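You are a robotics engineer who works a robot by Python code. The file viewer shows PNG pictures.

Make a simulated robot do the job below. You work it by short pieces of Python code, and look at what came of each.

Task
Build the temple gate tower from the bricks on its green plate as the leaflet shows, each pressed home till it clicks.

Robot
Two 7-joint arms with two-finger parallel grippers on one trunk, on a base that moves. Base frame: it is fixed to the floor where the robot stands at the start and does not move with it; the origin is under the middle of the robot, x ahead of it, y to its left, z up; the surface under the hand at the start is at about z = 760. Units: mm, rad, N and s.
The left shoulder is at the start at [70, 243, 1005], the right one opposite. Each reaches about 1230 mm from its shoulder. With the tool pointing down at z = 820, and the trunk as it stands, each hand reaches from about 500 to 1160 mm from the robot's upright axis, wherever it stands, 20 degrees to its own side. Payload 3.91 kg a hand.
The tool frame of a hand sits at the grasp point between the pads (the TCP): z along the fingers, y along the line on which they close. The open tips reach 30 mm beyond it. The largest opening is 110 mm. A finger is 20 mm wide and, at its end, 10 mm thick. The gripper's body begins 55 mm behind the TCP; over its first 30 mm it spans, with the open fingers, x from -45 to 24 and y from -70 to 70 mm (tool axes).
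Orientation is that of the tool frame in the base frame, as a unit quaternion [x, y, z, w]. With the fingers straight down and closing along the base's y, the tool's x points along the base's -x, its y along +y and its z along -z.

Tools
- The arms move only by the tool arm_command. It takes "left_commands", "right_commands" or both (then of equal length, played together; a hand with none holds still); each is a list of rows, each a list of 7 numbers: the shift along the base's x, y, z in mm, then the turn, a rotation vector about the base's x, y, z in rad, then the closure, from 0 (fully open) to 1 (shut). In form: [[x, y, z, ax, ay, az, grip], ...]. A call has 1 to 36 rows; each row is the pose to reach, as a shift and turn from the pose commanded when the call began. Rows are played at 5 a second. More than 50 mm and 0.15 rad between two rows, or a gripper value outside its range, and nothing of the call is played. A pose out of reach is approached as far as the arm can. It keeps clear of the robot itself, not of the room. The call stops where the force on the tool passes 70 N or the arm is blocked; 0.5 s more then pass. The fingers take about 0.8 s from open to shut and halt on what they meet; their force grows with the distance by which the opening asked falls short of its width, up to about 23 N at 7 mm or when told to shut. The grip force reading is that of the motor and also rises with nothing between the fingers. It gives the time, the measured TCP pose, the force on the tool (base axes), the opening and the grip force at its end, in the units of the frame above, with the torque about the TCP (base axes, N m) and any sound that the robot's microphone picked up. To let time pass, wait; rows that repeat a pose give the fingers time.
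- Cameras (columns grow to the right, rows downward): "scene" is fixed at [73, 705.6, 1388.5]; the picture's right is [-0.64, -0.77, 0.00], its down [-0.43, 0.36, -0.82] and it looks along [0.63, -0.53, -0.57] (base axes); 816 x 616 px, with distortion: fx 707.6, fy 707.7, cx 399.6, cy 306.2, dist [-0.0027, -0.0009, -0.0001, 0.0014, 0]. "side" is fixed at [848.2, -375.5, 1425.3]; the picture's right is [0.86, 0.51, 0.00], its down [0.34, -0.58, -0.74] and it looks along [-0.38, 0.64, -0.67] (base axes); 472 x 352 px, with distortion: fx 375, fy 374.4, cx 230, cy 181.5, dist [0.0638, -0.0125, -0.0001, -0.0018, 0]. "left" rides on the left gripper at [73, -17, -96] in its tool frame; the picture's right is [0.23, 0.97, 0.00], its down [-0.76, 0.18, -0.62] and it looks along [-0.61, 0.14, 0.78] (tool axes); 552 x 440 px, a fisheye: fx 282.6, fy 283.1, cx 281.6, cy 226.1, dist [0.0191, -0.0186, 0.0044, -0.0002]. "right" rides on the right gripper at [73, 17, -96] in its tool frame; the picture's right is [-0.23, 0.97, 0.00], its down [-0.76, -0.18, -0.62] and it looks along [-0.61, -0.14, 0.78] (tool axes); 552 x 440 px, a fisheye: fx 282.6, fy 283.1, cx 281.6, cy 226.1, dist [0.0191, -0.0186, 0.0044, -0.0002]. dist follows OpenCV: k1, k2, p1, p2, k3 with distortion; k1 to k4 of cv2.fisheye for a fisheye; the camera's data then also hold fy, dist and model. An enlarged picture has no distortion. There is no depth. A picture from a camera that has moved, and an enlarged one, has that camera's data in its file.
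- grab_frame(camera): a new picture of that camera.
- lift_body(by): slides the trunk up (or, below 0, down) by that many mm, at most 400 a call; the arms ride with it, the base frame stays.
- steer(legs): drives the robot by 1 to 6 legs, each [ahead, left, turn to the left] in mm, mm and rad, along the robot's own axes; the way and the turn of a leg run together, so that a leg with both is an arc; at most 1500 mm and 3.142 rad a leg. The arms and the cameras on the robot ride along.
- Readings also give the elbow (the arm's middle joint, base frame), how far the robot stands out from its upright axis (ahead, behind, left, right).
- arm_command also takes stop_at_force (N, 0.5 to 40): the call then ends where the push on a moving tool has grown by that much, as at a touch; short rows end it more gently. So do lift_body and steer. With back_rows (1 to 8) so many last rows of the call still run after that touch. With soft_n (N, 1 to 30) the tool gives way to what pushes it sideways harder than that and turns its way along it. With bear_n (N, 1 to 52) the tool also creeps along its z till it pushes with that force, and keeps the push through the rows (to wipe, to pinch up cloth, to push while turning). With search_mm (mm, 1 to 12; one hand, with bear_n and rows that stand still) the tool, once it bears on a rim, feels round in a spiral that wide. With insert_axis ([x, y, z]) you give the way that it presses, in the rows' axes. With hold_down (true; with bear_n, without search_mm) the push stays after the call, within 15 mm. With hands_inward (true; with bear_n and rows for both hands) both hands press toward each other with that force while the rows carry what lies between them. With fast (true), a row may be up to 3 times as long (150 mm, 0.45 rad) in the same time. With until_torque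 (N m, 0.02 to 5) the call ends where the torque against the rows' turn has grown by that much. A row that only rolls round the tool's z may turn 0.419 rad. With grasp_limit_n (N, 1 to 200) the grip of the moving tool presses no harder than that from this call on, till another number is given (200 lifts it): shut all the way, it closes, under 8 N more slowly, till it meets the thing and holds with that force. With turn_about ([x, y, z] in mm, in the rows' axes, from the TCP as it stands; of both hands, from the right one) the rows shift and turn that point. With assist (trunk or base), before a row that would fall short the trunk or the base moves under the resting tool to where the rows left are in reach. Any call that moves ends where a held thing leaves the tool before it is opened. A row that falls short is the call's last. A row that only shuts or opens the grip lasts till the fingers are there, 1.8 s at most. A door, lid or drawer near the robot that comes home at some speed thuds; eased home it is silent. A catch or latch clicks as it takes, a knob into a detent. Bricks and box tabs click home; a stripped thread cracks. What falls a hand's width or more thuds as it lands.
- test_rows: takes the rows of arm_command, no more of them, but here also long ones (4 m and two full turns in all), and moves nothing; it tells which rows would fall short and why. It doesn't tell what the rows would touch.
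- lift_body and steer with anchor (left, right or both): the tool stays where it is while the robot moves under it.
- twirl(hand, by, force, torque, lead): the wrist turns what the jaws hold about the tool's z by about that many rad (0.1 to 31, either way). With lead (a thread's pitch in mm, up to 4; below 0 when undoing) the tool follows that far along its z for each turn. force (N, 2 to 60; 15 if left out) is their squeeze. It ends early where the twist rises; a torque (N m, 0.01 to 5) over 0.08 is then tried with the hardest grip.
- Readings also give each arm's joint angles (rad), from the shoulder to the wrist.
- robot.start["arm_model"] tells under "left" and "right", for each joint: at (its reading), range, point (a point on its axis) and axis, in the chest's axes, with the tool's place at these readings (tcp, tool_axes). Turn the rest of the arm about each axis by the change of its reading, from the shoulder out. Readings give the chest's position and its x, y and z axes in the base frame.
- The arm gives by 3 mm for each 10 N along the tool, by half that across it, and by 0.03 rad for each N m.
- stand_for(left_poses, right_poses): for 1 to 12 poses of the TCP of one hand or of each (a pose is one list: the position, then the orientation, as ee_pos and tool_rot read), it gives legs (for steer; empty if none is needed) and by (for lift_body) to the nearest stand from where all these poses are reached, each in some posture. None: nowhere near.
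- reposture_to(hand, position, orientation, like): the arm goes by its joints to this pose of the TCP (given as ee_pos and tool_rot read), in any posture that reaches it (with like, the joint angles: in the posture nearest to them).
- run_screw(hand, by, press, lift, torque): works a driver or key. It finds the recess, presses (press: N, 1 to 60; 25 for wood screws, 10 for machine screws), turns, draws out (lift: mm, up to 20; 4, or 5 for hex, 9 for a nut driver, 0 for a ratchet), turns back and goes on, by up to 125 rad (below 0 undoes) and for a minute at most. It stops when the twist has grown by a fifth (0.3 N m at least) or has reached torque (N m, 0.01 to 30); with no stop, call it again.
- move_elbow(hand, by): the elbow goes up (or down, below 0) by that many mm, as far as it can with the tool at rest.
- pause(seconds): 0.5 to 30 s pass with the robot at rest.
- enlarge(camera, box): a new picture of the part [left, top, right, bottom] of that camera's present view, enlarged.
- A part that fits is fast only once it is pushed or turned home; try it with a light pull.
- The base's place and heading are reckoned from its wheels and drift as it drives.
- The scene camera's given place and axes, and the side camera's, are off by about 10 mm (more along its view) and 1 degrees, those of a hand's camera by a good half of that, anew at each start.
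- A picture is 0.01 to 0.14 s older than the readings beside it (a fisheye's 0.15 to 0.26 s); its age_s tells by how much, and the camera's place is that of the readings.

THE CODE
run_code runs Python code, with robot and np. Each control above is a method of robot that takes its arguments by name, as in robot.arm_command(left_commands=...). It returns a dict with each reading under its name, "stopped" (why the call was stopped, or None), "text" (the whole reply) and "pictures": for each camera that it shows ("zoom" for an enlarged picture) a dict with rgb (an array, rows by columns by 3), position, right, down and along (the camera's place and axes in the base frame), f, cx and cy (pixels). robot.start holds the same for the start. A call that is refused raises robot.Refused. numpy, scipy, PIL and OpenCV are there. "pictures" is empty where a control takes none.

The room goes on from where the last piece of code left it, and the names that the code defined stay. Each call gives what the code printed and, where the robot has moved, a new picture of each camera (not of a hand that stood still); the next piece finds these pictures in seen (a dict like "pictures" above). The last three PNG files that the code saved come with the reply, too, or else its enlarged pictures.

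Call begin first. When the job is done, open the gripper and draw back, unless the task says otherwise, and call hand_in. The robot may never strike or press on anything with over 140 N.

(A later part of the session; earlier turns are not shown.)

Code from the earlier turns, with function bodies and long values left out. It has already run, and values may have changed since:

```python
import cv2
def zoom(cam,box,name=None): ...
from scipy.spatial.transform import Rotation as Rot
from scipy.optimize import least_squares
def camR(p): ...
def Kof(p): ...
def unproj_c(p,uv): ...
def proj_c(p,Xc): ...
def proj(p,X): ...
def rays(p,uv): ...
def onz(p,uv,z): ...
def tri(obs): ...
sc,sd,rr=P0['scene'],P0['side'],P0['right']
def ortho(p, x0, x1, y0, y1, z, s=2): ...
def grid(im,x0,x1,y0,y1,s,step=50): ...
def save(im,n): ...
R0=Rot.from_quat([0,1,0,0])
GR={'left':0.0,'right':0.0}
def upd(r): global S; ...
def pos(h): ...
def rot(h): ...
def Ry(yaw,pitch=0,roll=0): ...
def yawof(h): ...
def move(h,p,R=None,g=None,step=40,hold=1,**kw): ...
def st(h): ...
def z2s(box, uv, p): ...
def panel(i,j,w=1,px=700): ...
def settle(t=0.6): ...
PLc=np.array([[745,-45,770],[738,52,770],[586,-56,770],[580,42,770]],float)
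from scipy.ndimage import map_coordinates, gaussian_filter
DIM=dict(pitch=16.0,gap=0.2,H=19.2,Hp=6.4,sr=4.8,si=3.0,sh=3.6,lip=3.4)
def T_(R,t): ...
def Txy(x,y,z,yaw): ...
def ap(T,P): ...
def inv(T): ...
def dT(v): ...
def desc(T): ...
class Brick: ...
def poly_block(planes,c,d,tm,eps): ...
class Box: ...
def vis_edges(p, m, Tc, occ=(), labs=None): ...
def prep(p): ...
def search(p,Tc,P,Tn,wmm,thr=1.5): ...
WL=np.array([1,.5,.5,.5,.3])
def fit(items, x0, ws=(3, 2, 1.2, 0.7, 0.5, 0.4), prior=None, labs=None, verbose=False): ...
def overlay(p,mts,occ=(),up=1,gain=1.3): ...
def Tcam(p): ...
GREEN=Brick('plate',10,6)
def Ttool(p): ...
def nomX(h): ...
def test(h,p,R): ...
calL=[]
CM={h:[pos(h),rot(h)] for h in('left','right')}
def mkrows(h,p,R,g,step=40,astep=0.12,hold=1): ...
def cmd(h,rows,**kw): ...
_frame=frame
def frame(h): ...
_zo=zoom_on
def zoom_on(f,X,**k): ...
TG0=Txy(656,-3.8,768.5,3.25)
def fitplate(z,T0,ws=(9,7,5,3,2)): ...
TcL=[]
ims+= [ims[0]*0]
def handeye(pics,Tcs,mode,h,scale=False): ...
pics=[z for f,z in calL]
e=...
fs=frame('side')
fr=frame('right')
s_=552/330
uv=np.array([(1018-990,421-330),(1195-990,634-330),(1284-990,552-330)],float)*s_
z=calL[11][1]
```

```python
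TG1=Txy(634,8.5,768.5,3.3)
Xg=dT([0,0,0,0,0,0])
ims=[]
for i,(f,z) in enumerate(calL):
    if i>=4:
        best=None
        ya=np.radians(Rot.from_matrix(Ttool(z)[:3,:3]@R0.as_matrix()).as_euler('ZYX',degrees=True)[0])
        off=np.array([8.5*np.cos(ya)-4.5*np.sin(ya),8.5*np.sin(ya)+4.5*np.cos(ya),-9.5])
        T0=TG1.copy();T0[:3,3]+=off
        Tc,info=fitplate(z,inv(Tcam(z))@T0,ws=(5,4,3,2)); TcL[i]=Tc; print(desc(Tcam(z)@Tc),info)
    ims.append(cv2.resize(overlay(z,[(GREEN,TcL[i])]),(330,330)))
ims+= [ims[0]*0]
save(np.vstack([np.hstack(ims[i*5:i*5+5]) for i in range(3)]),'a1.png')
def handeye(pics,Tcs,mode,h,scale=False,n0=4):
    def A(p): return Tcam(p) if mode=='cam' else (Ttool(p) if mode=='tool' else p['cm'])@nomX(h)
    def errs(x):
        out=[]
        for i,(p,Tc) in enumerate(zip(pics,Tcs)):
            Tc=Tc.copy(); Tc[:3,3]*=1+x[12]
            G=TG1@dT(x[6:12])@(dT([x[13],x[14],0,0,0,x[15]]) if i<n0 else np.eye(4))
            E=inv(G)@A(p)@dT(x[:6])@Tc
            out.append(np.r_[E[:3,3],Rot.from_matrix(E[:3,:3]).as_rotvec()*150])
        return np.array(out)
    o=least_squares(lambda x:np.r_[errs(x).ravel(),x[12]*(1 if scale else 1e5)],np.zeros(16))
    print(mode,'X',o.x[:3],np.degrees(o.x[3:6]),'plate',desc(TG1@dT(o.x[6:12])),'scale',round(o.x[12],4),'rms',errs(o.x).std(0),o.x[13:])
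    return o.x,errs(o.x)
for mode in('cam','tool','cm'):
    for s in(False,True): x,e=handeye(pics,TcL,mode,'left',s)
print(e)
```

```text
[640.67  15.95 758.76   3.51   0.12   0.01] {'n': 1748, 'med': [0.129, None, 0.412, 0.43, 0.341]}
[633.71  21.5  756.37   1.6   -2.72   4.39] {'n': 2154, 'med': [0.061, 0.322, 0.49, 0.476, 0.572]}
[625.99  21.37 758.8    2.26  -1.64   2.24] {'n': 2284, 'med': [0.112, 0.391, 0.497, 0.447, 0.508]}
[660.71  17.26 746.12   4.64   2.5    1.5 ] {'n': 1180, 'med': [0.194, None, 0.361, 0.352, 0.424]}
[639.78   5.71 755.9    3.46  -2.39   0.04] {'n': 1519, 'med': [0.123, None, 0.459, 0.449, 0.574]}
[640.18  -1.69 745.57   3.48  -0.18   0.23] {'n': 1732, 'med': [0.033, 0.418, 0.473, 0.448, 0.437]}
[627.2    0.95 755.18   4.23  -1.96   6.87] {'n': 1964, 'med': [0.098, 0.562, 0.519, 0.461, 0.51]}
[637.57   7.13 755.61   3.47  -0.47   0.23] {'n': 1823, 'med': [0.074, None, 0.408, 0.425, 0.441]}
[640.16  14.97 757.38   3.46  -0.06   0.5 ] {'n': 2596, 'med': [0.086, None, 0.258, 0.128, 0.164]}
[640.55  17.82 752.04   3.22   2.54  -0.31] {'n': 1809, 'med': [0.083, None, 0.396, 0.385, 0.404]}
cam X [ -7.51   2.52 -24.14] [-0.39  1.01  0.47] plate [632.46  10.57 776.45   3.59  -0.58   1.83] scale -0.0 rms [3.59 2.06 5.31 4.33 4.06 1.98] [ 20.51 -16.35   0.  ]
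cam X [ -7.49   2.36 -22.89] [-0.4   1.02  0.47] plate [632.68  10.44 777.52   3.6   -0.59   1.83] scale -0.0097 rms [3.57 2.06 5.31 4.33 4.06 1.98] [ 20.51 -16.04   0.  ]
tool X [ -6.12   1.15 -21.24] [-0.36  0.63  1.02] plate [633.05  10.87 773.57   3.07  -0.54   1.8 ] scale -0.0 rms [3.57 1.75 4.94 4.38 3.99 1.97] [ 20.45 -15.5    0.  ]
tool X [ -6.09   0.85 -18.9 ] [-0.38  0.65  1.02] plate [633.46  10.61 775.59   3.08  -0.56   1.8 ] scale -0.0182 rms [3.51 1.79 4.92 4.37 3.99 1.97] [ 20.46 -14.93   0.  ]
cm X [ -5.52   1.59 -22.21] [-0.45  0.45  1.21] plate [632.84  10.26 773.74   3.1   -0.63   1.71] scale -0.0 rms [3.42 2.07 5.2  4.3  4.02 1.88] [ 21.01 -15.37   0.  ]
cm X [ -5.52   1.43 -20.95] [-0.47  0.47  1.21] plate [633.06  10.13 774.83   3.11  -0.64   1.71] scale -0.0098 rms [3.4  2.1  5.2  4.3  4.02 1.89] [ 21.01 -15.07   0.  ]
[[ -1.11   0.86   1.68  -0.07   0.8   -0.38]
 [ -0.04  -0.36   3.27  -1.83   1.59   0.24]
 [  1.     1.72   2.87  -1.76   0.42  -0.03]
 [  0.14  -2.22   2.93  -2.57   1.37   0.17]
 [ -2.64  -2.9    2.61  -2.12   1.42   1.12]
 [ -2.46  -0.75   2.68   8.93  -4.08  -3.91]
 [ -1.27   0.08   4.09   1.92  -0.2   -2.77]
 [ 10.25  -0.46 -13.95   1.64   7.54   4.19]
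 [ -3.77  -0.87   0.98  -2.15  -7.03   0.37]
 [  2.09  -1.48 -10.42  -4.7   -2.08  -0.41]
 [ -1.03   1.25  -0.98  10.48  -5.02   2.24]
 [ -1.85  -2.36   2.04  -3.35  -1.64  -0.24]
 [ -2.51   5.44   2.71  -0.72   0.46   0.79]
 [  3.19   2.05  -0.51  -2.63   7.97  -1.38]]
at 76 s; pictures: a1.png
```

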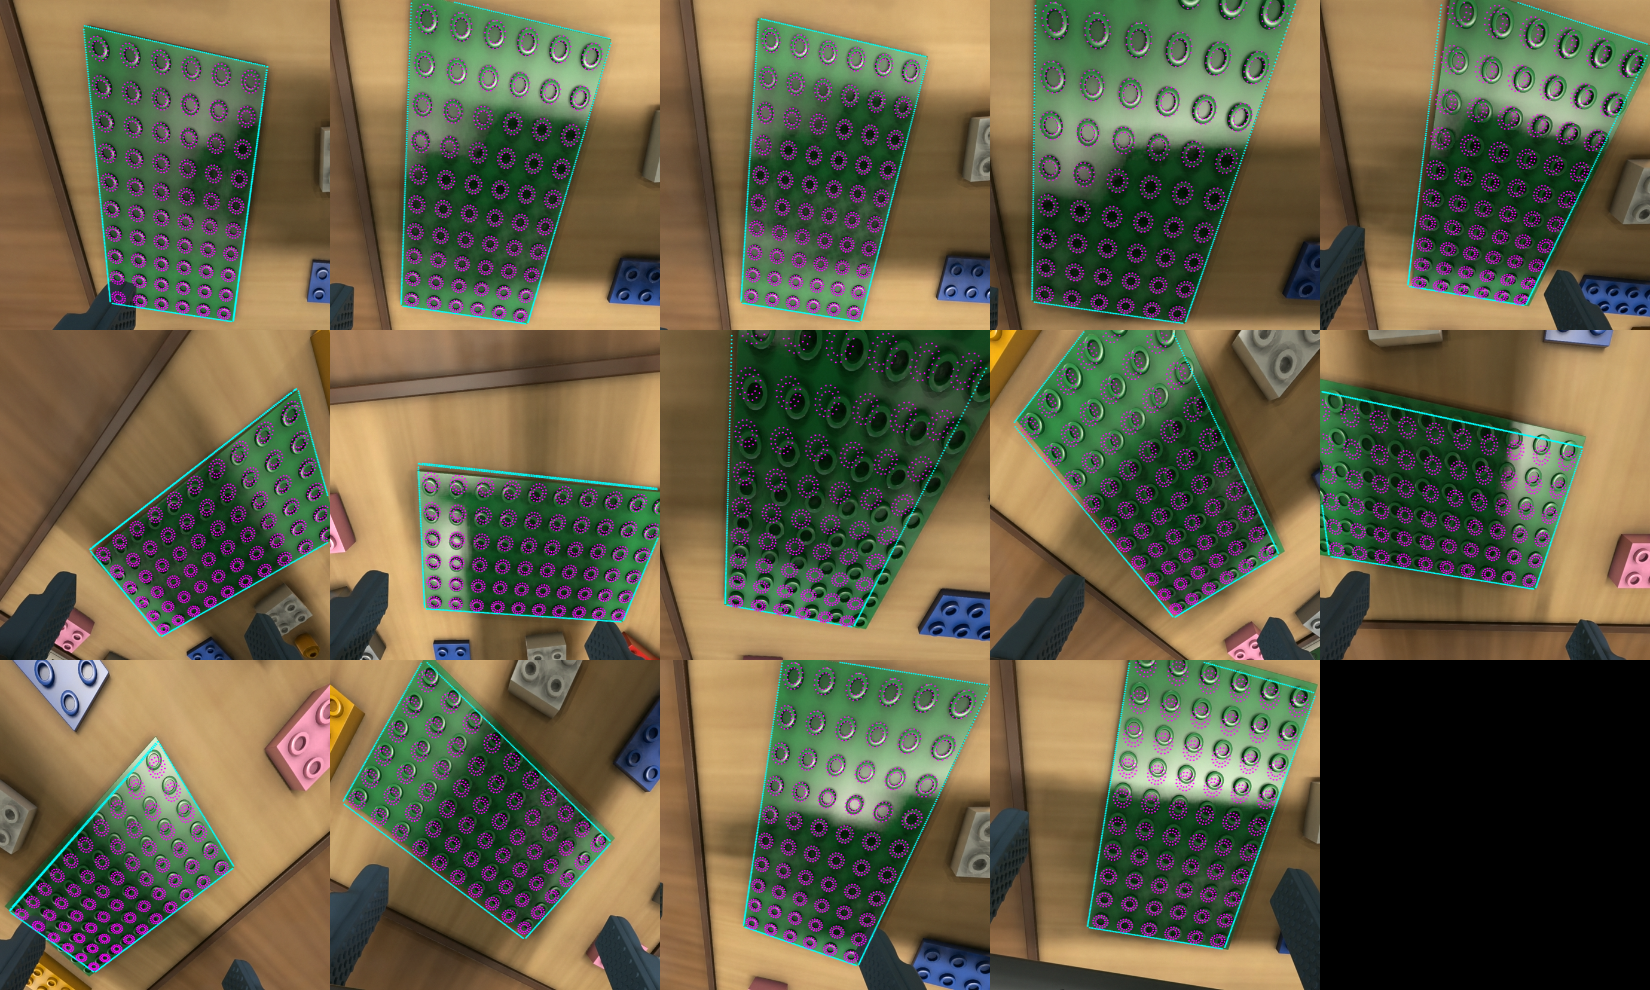

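```python
def grads(p,sig):
    k='g%.1f'%sig
    if k not in p:
        im=gaussian_filter(np.sqrt(p['rgb'].astype(np.float32)+4)*16,(sig,sig,0)); gy,gx=np.gradient(im,axis=(0,1))
        p[k]=((gx*gx).sum(2),(gx*gy).sum(2),(gy*gy).sum(2))
    return p[k]
def coarse(p,m,T0,rng=(6,6,0),yaws=(0,),step=1.0,occ=(),labs=(0,1,2,3)):
    P,Tn,L=vis_edges(p,m,T0,occ,labs)
    if len(P)>500: k=np.random.RandomState(0).rand(len(P))<np.where(L<2,.6,300/len(P)); P,Tn,L=P[k],Tn[k],L[k]
    sc=p['f']/np.linalg.norm(T0[:3,3]); G=grads(p,round(max(1,sc*step*.4),1)); Hh,W=G[0].shape
    g=np.stack(np.meshgrid(*[np.arange(-r,r+.01,step) for r in rng]),-1).reshape(-1,3); best=(-1,None)
    for ya in yaws:
        T1=T0@Txy(0,0,0,ya); X=ap(T1,P); uv=proj_c(p,X);t=proj_c(p,ap(T1,P+.1*Tn))-uv;t/=np.linalg.norm(t,axis=1,keepdims=True)+1e-12;nx,ny=-t[:,1],t[:,0]
        U=np.round(proj_c(p,(X[None]+(g@T0[:3,:3].T)[:,None]).reshape(-1,3))).astype(int).reshape(len(g),-1,2)
        ok=(U[...,0]>=0)&(U[...,0]<W)&(U[...,1]>=0)&(U[...,1]<Hh);u=np.clip(U[...,0],0,W-1);v=np.clip(U[...,1],0,Hh-1)
        a,b,c=G[0][v,u],G[1][v,u],G[2][v,u]
        n2=a*nx*nx+2*b*nx*ny+c*ny*ny; t2=a+c-n2
        s=((np.maximum(n2,0)**.25-np.maximum(t2,0)**.25)*ok*WL[L]).sum(1);i=s.argmax()
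        if s[i]>best[0]: best=(s[i],T0@T_(np.eye(3),g[i])@Txy(0,0,0,ya))
    return best[1],best[0]/WL[L].sum()
def fitplate(z,T0,rng=(7,7,5)):
    T0,s=coarse(z,GREEN,T0,rng)
    x,info=fit([(z,GREEN,lambda x:T0@dT(x),None)],np.zeros(6),ws=(1.4,1.4,1,.7,.5,.4))
    return T0@dT(x),info
ims=[]
for i,(f,z) in enumerate(calL):
    if i>=4:
        ya=np.radians(Rot.from_matrix(Ttool(z)[:3,:3]@R0.as_matrix()).as_euler('ZYX',degrees=True)[0])
        off=np.array([7*np.cos(ya)-4*np.sin(ya),7*np.sin(ya)+4*np.cos(ya),-9.5])
        T0=Txy(633,11,768.5,3.4);T0[:3,3]+=off
        Tc,info=fitplate(z,inv(Tcam(z))@T0); TcL[i]=Tc; print(desc(Tcam(z)@Tc),info)
    ims.append(cv2.resize(overlay(z,[(GREEN,TcL[i])]),(330,330)))
ims+= [ims[0]*0]
save(np.vstack([np.hstack(ims[i*5:i*5+5]) for i in range(3)]),'a1.png')
for mode in('cam','tool','cm'):
    for s in(False,True): x,e=handeye(pics,TcL,mode,'left',s)
print(e)
```

```text
[640.47  19.04 758.98   3.44   0.05  -0.48] {'n': 2563, 'med': [0.125, None, 0.212, 0.143, 0.147]}
[634.63  23.57 756.31   3.44   0.15  -0.51] {'n': 2740, 'med': [0.085, 0.238, 0.316, 0.142, 0.183]}
[626.33  23.12 757.97   3.43   0.12  -0.55] {'n': 2735, 'med': [0.111, 0.043, 0.27, 0.142, 0.133]}
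[644.23  18.92 761.93   3.42  -0.05  -0.15] {'n': 1942, 'med': [0.112, None, 0.264, 0.16, 0.134]}
[640.5   10.49 757.16   3.49  -0.05   0.76] {'n': 2487, 'med': [0.086, None, 0.282, 0.151, 0.208]}
[636.1    3.58 757.7    3.49  -0.06   0.56] {'n': 2530, 'med': [0.075, 0.107, 0.243, 0.149, 0.178]}
[626.56   3.98 758.06   3.43   0.05   0.41] {'n': 2618, 'med': [0.088, None, 0.268, 0.21, 0.231]}
[637.5   10.9  755.75   3.47  -0.04   0.31] {'n': 2648, 'med': [0.064, None, 0.376, 0.179, 0.253]}
[640.16  14.97 757.38   3.46  -0.06   0.5 ] {'n': 2596, 'med': [0.086, None, 0.258, 0.128, 0.164]}
[637.17  17.59 755.47   3.42   0.07  -0.5 ] {'n': 2559, 'med': [0.1, None, 0.181, 0.113, 0.112]}
cam X [ -3.37  -2.08 -15.72] [-0.33  0.41 -0.55] plate [630.68  13.26 769.24   4.13  -0.19   0.04] scale -0.0 rms [0.37 0.46 0.74 0.87 0.54 0.11] [ 23.42 -19.55  -0.  ]
cam X [ -3.37  -2.12 -15.25] [-0.33  0.42 -0.54] plate [630.77  13.19 769.7    4.13  -0.2    0.04] scale -0.0039 rms [0.37 0.44 0.74 0.87 0.54 0.11] [ 23.41 -19.42  -0.  ]
tool X [ -2.05  -3.44 -12.76] [-0.29  0.07 -0.04] plate [631.28  13.52 766.33   3.66  -0.15   0.01] scale -0.0 rms [0.61 0.59 0.69 0.95 0.56 0.2 ] [ 23.4  -18.68  -0.  ]
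tool X [ -2.07  -3.58 -11.11] [-0.3   0.08 -0.04] plate [631.62  13.31 767.96   3.66  -0.16   0.01] scale -0.0138 rms [0.58 0.57 0.48 0.94 0.57 0.2 ] [ 23.35 -18.23  -0.  ]
cm X [ -1.44  -2.91 -13.76] [-0.38 -0.12  0.17] plate [631.08  12.94 766.57   3.67  -0.24  -0.08] scale -0.0 rms [0.39 0.51 0.36 1.06 0.5  0.41] [ 23.95 -18.57  -0.  ]
cm X [ -1.45  -2.96 -13.23] [-0.39 -0.12  0.17] plate [631.19  12.87 767.08   3.68  -0.24  -0.08] scale -0.0044 rms [0.39 0.53 0.26 1.05 0.5  0.41] [ 23.93 -18.43  -0.  ]
[[-0.56  0.59 -0.12  1.72 -0.55 -0.37]
 [-0.18 -0.01  0.37 -0.04  0.26  0.24]
 [ 1.01  0.54 -0.42  0.03 -0.91 -0.04]
 [-0.27 -1.12  0.19 -0.78  0.04  0.17]
 [-0.09 -1.16  0.17 -1.6  -0.26  0.66]
 [ 0.13 -0.14 -0.35 -0.91  0.33  0.45]
 [-0.16  0.04  0.35 -0.59  0.52 -0.01]
 [ 0.12  0.09 -0.07 -1.04 -0.53 -0.18]
 [ 0.25  0.57  0.14  2.18 -0.09  0.11]
 [ 0.51  0.09 -0.36  0.57  0.09 -0.71]
 [-0.57  0.1  -0.14  0.26  1.09 -0.62]
 [-0.07 -0.18 -0.17  0.03  0.44  0.14]
 [-0.13  0.04  0.03  1.09 -0.45  0.6 ]
 [ 0.02  0.56  0.38 -0.92  0.02 -0.43]]
at 76 s; pictures: a1.png
```

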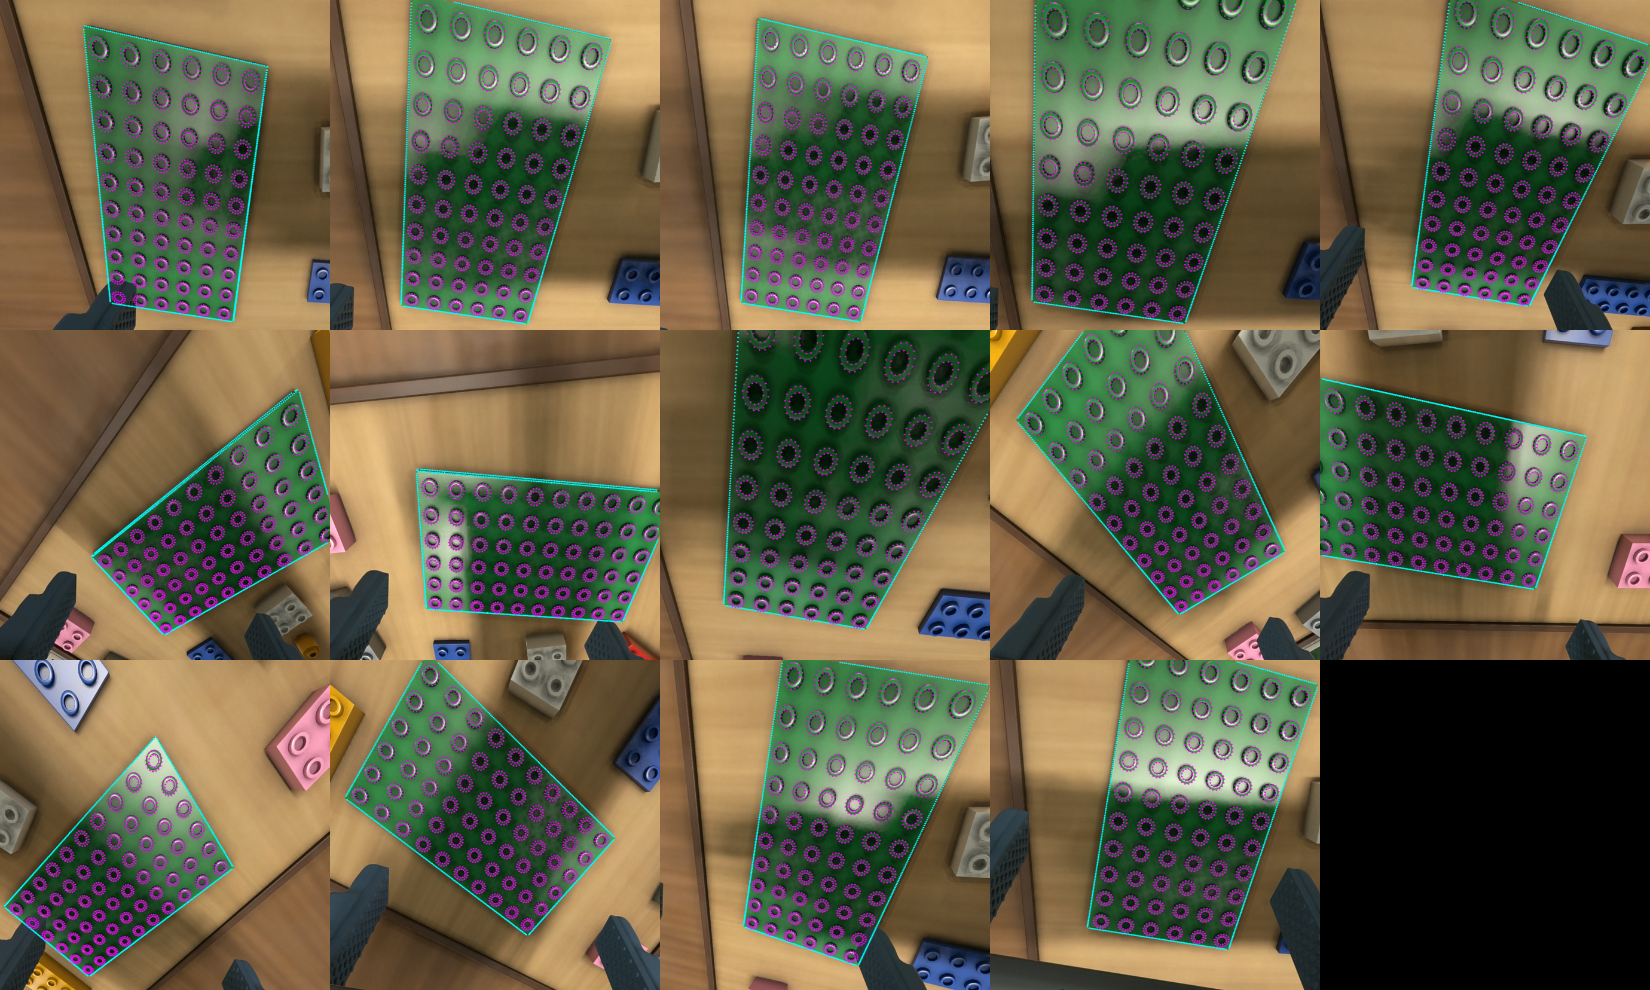

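```python
x,e=handeye(pics,TcL,'tool','left')
XL=nomX('left')@dT(x[:6]); TG=Txy(631.3,13.5,766.4,3.66); ZT=766.4
def fixcam(p):
    T=Ttool(p)@XL; p['rep']=Tcam(p); p['position']=T[:3,3];p['right'],p['down'],p['along']=T[:3,0],T[:3,1],T[:3,2]; return p
def look(h='left'):
    settle(); f=frame(h)
    return fixcam(f) if h=='left' else f
def zoomX(f,X,**k):
    p=zoom_on(f,X,**k)
    for q in('position','right','down','along'): p[q]=f[q]
    return p
surv=[]
for p in [(690,110,960),(660,300,960),(600,480,960)]:
    move('left',p,Ry(10)); f=look(); surv.append(f)
save(grid(ortho(surv[0],480,820,-100,260,ZT+19,3),480,820,-100,260,3),'a1.png')
save(grid(ortho(surv[1],400,760,150,460,ZT+19,3),400,760,150,460,3),'a2.png')
save(grid(ortho(surv[2],370,700,320,640,ZT+19,3),370,700,320,640,3),'a3.png')
```

```text
tool X [ -2.05  -3.44 -12.76] [-0.29  0.07 -0.04] plate [631.28  13.52 766.33   3.66  -0.15   0.01] scale -0.0 rms [0.61 0.59 0.69 0.95 0.56 0.2 ] [ 23.4  -18.68  -0.  ]
at 83 s; pictures: scene, left, side, a1.png, a2.png, a3.png
```

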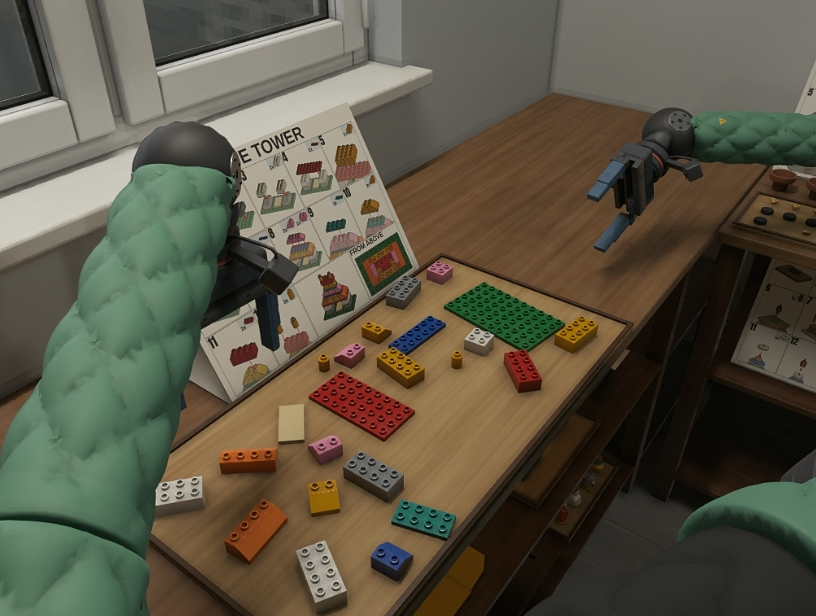

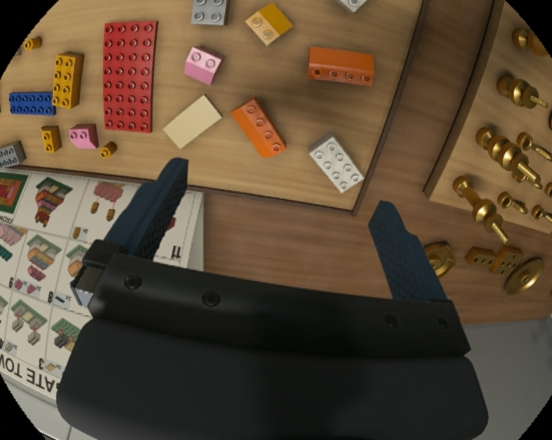

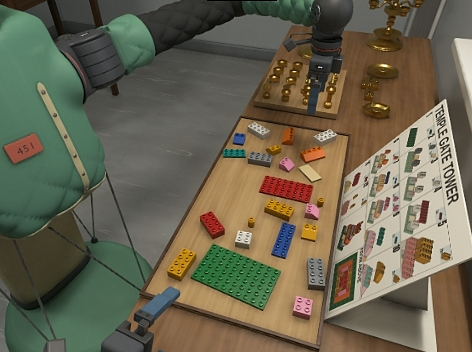

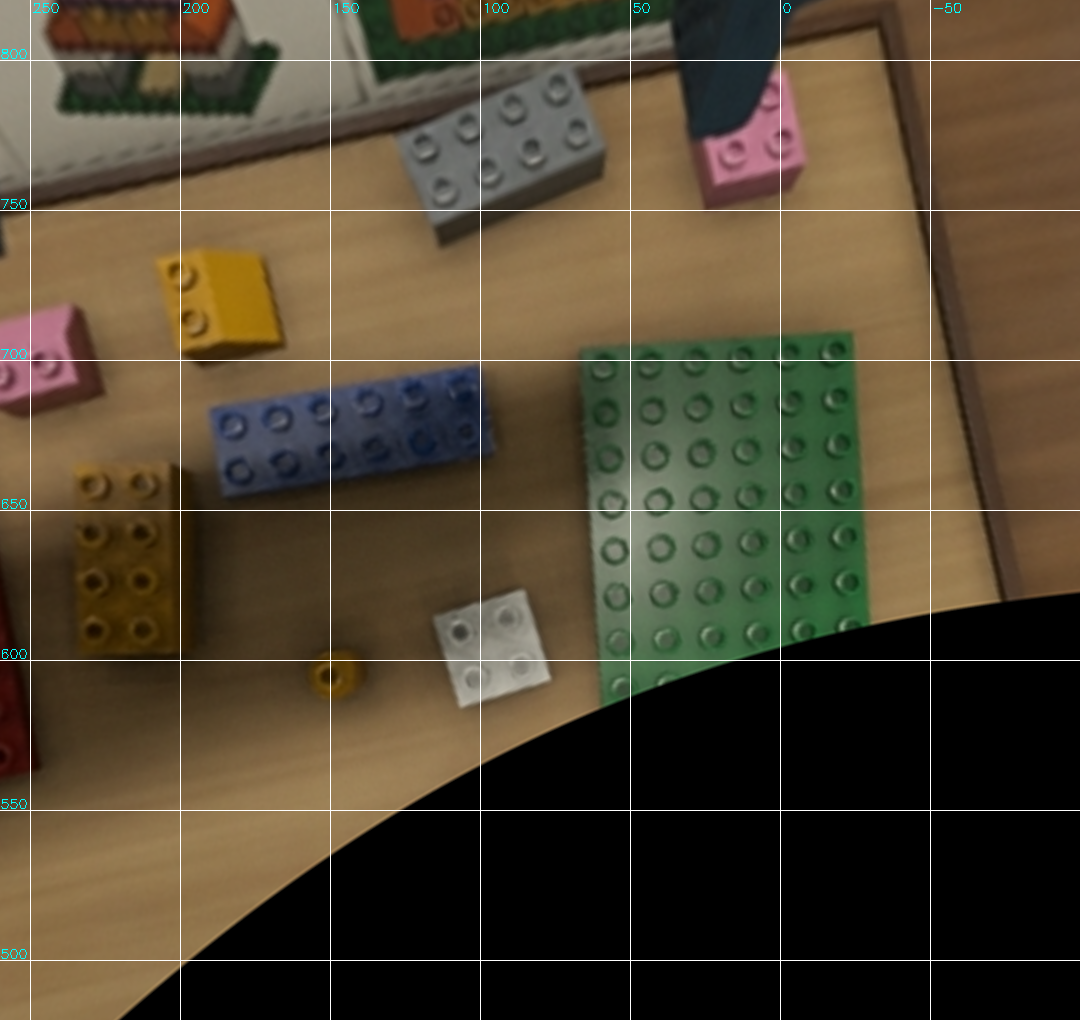

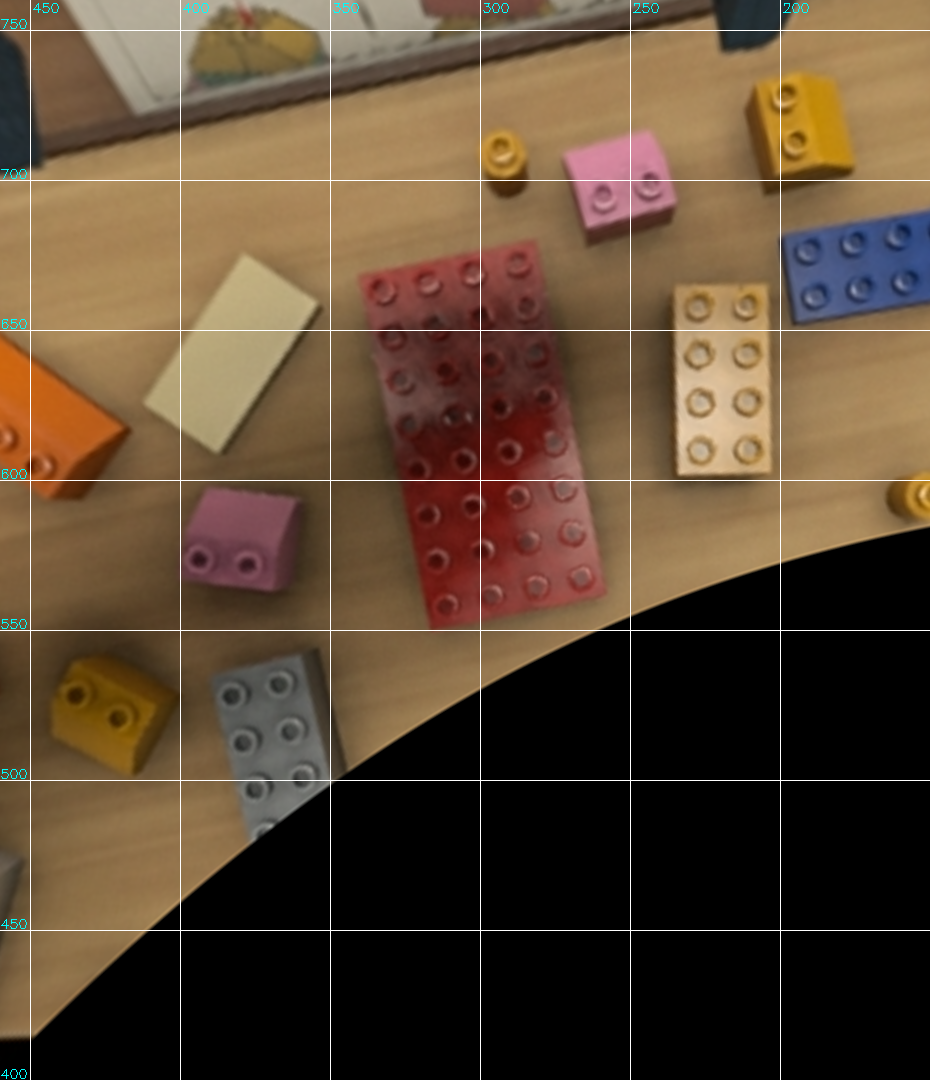

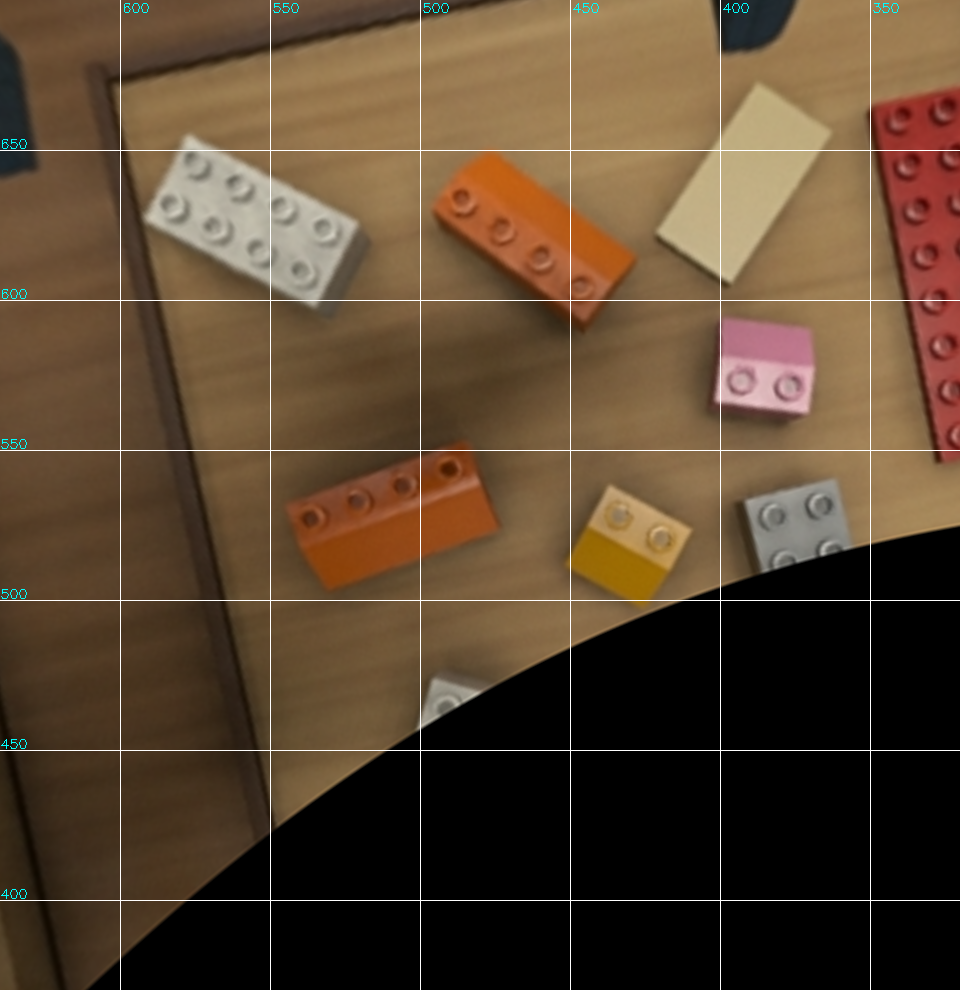

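```python
PC={'greyA':(('brick',2,4),773,93,20),'greyB':(('brick',2,4),508,367,104),'tile':(('tile',2,4),641,386,57),'whiteA':(('brick',2,4),627,556,-27),'whiteB':(('brick',2,4),435,490,78),
'redP':(('plate',8,4),615,298,11),'yelA':(('brick',2,4),634,219,90),'yelB':(('brick',2,4),528,-15,8),'orA':(('slope',2,4),620,462,-36),'orB':(('slope',2,4),528,509,200),
'blue':(('plate',6,2),677,145,99),'pinkS1':(('slope',2,2),702,254,15),'pinkS2':(('slope',2,2),578,385,-6),'pinkB':(('brick',2,2),778,10,14),'teal':(('plate',4,2),432,355,27),
'yS1':(('slope',2,2),720,190,-77),'yS2':(('slope',2,2),518,430,150),'red':(('brick',4,2),525,92,-30),'r1':(('round',1,1),708,293,0),'r2':(('round',1,1),594,150,0),'spareW':(('brick',2,2),604,96,16),'spareB':(('slope',2,2),405,415,-70)}
M={k:Brick(*v[0]) for k,v in PC.items()}; W={k:Txy(v[1],v[2],ZT,v[3]) for k,v in PC.items()}
move('left',(540,500,860),Ry(0)); f=look()
zs={}
ims=[]
for k in('orA','whiteA','tile','pinkS2'):
    z=zoomX(f,ap(W[k],M[k].V)); T0,s=coarse(z,M[k],inv(Tcam(z))@W[k],(6,6,0),yaws=range(-6,7,2))
    x,info=fit([(z,M[k],lambda x:T0@dT(x),None)],np.zeros(6),ws=(1.4,1,.7,.5,.4),prior=lambda x:x*[0,0,.3,100,100,0])
    zs[k]=(z,T0@dT(x)); print(k,desc(Tcam(z)@T0@dT(x)),info); ims.append(overlay(z,[(M[k],T0@dT(x))],up=1.4))
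save(np.vstack([np.hstack(ims[:2]),np.hstack(ims[2:])]),'a1.png')
```

```text
orA [623.92 460.85 766.54 -36.38  -0.11   0.11] {'n': 424, 'med': [0.058, 0.071, 0.248, 0.221, 0.093]}
whiteA [625.92 556.02 766.64 -27.23  -0.1    0.22] {'n': 590, 'med': [0.043, 0.186, 0.274, 0.277, 0.099]}
tile [643.02 377.56 766.84  63.04  -0.    -0.  ] {'n': 77, 'med': [0.203, 0.327, None, None, None]}
pinkS2 [579.78 382.65 765.11  -7.52  -0.11   0.11] {'n': 214, 'med': [0.116, 0.04, 0.169, 0.251, 0.154]}
at 85 s; pictures: scene, left, side, a1.png
```

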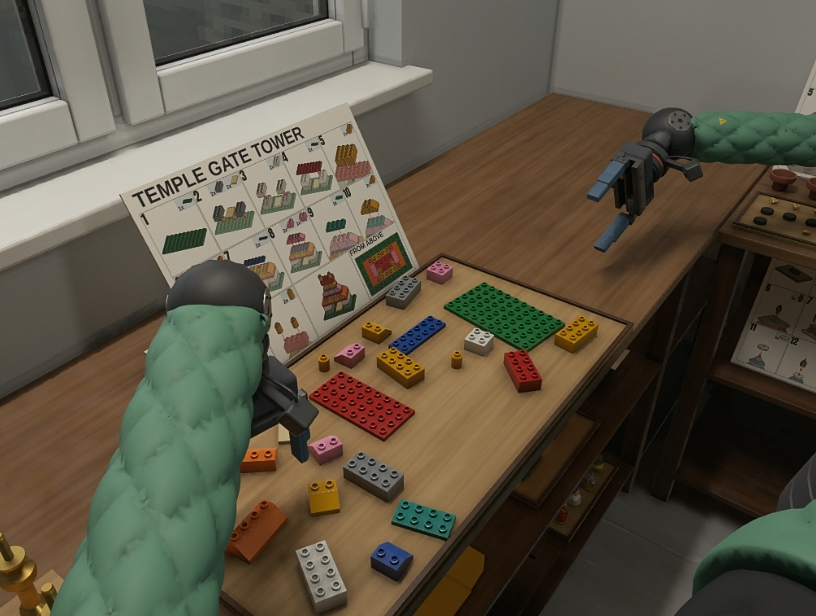

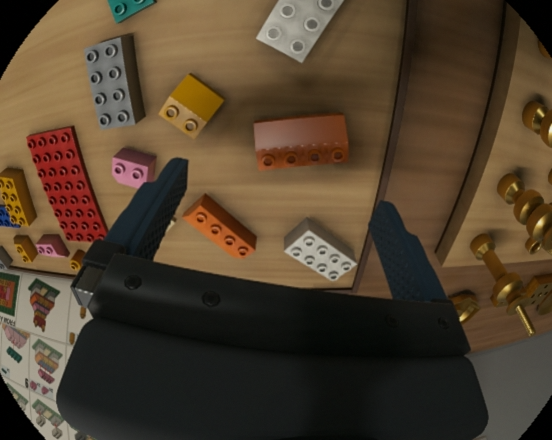

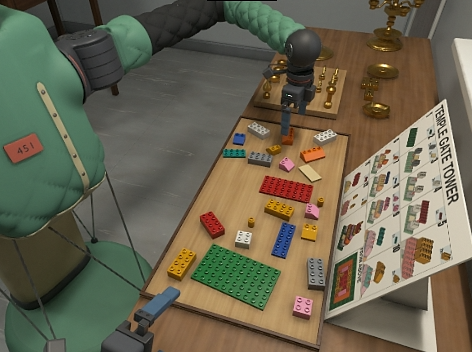

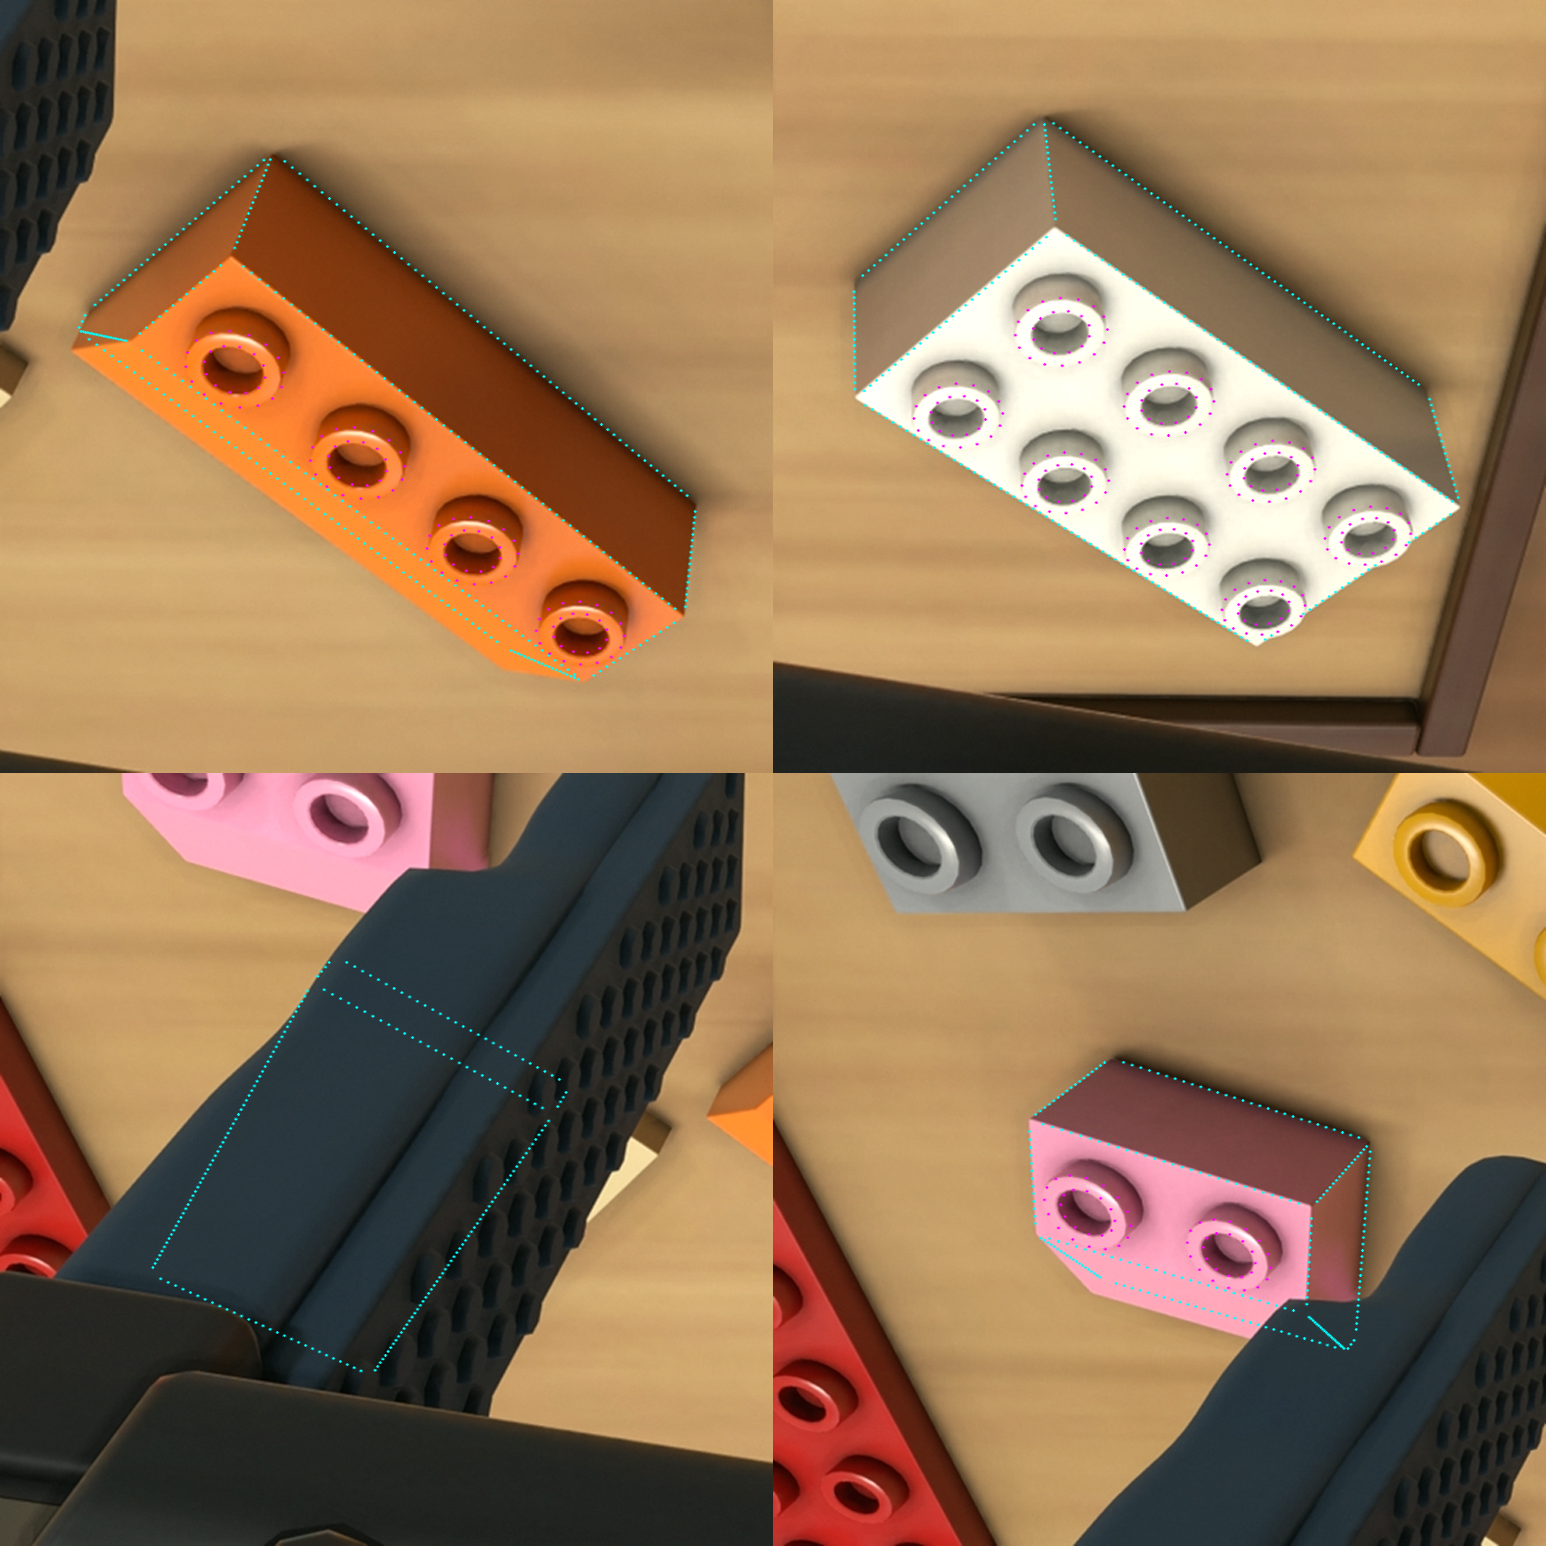

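```python
DIM.update(sh=4.5,lip=6.4,sr=4.7,sx=0.0)
keys=['gap','H','Hp','sr','si','sh','lip','sx']
views=[(zs[k][0],PC[k][0],zs[k][1]) for k in('orA','whiteA')]
for k in('orB','greyB','yS2'):
    M[k]=Brick(*PC[k][0]); z=zoomX(f,ap(W[k],M[k].V)); T0,s=coarse(z,M[k],inv(Tcam(z))@W[k],(6,6,0),yaws=range(-6,7,2)); views.append((z,PC[k][0],T0))
fsn=frame('scene')
for k in('redP','blue','red','yS1','r2'):
    M[k]=Brick(*PC[k][0]); 
    # scene camera offset from the green plate
    if k=='redP':
        zg=zoomX(fsn,ap(TG,GREEN.V)); Tg,s=coarse(zg,Brick('plate',10,6),inv(Tcam(zg))@TG,(24,24,0),step=1.5,yaws=(-1,0,1))
        x,info=fit([(zg,Brick('plate',10,6),lambda x:Tg@dT(x),None)],np.zeros(6),ws=(1.4,1,.7,.5)); Tg=Tg@dT(x); TSC=TG@inv(Tg); print(desc(Tcam(zg)@Tg),info)
        fsn['position']=TSC[:3,3];fsn['right'],fsn['down'],fsn['along']=TSC[:3,0],TSC[:3,1],TSC[:3,2]
        views.append((zg,('plate',10,6),Tg))
    z=zoomX(fsn,ap(W[k],M[k].V),minw=102); T0,s=coarse(z,M[k],inv(Tcam(z))@W[k],(10,10,0),yaws=range(-6,7,2)); views.append((z,PC[k][0],T0))
views=[list(v) for v in views]
for w in(1.2,.8,.6,.5,.4,.4):
    D=[]
    for z,spec,T in views:
        m=Brick(*spec);c=inv(T)[:3,3];Pa=m.edges(c)[0]
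        J=np.stack([(Brick(*spec,D={**DIM,k:DIM[k]+1e-6}).edges(c)[0]-Pa)/1e-6 if len(Brick(*spec,D={**DIM,k:DIM[k]+1e-6}).edges(c)[0])==len(Pa) else Pa*0 for k in keys],-1)
        P,Tn,L=vis_edges(z,m,T); idx=[int(np.argmin(((Pa-q)**2).sum(1))) for q in P]
        ok,uv,n,wt,s_=search(z,T,P,Tn,w); D.append((z,T,P[ok],J[idx][ok],uv[ok],n[ok],wt[ok]*WL[L[ok]]/s_))
    nk=len(keys)
    def res(x):
        r=np.concatenate([((proj_c(z,ap(T@dT(x[nk+6*i:nk+6*i+6]),P+J@x[:nk]))-uv)*n).sum(1)*wt for i,(z,T,P,J,uv,n,wt) in enumerate(D)])
        c=max(.08,w*.25);return np.r_[np.sign(r)*c*np.sqrt(np.log1p((r/c)**2)),x[:nk]*.05,(x[nk:].reshape(-1,6)*[.02,.02,.02,2,2,2]).ravel()]
    o=least_squares(res,np.zeros(nk+6*len(D)),max_nfev=8)
    for k,v in zip(keys,o.x): DIM[k]+=float(v)
    for i,v in enumerate(views): v[2]=v[2]@dT(o.x[nk+6*i:nk+6*i+6])
    print({k:round(v,2) for k,v in DIM.items()})
ims=[cv2.resize(overlay(z,[(Brick(*spec),T)])[:, -612:] if z['cam']=='scene' and 0 else overlay(z,[(Brick(*spec),T)]),(552,480)) for z,spec,T in views]
ims+=[ims[0]*0]*(12-len(ims))
save(np.vstack([np.hstack(ims[i*3:i*3+3]) for i in range(4)]),'a1.png')
for z,spec,T in views: print(spec,desc(Tcam(z)@T))
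```

```text
[648.72  15.32 757.47   4.24   0.04  -0.1 ] {'n': 2791, 'med': [0.047, 0.319, 0.166, 0.132, 0.171]}
{'pitch': 16.0, 'gap': 0.62, 'H': 18.95, 'Hp': 6.54, 'sr': 4.58, 'si': 2.87, 'sh': 4.19, 'lip': 7.06, 'sx': 0.1}
{'pitch': 16.0, 'gap': 0.61, 'H': 18.93, 'Hp': 6.39, 'sr': 4.6, 'si': 2.9, 'sh': 4.18, 'lip': 7.08, 'sx': 0.1}
{'pitch': 16.0, 'gap': 0.6, 'H': 18.91, 'Hp': 6.1, 'sr': 4.6, 'si': 2.9, 'sh': 4.2, 'lip': 7.06, 'sx': 0.12}
{'pitch': 16.0, 'gap': 0.59, 'H': 18.9, 'Hp': 6.08, 'sr': 4.6, 'si': 2.9, 'sh': 4.2, 'lip': 7.04, 'sx': 0.13}
{'pitch': 16.0, 'gap': 0.58, 'H': 18.89, 'Hp': 6.08, 'sr': 4.6, 'si': 2.9, 'sh': 4.2, 'lip': 7.02, 'sx': 0.13}
{'pitch': 16.0, 'gap': 0.58, 'H': 18.88, 'Hp': 6.08, 'sr': 4.6, 'si': 2.9, 'sh': 4.2, 'lip': 7.02, 'sx': 0.14}
('slope', 2, 4) [623.02 461.07 767.57 -36.28   0.08   0.34]
('brick', 2, 4) [624.71 555.39 768.27 -27.17  -0.44   0.45]
('slope', 2, 4) [ 526.81  509.49  766.52 -160.25    0.91   -0.31]
('brick', 2, 4) [504.94 368.43 766.51 103.48  -0.02  -0.47]
('slope', 2, 2) [515.93 430.08 766.26 151.24  -1.02  -0.28]
('plate', 10, 6) [646.68  17.74 760.09   4.17   0.11  -0.14]
('plate', 8, 4) [613.98 303.14 768.97  11.44   0.05  -0.05]
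('plate', 6, 2) [677.46 147.94 768.37  99.23   0.08   0.04]
('brick', 4, 2) [517.48 100.73 769.63 -29.49   0.05  -0.21]
('slope', 2, 2) [721.   189.94 767.02 -76.44   0.06  -0.13]
('round', 1, 1) [599.79 143.71 760.29  -4.93  -0.36  -0.08]
at 85 s; pictures: a1.png
```

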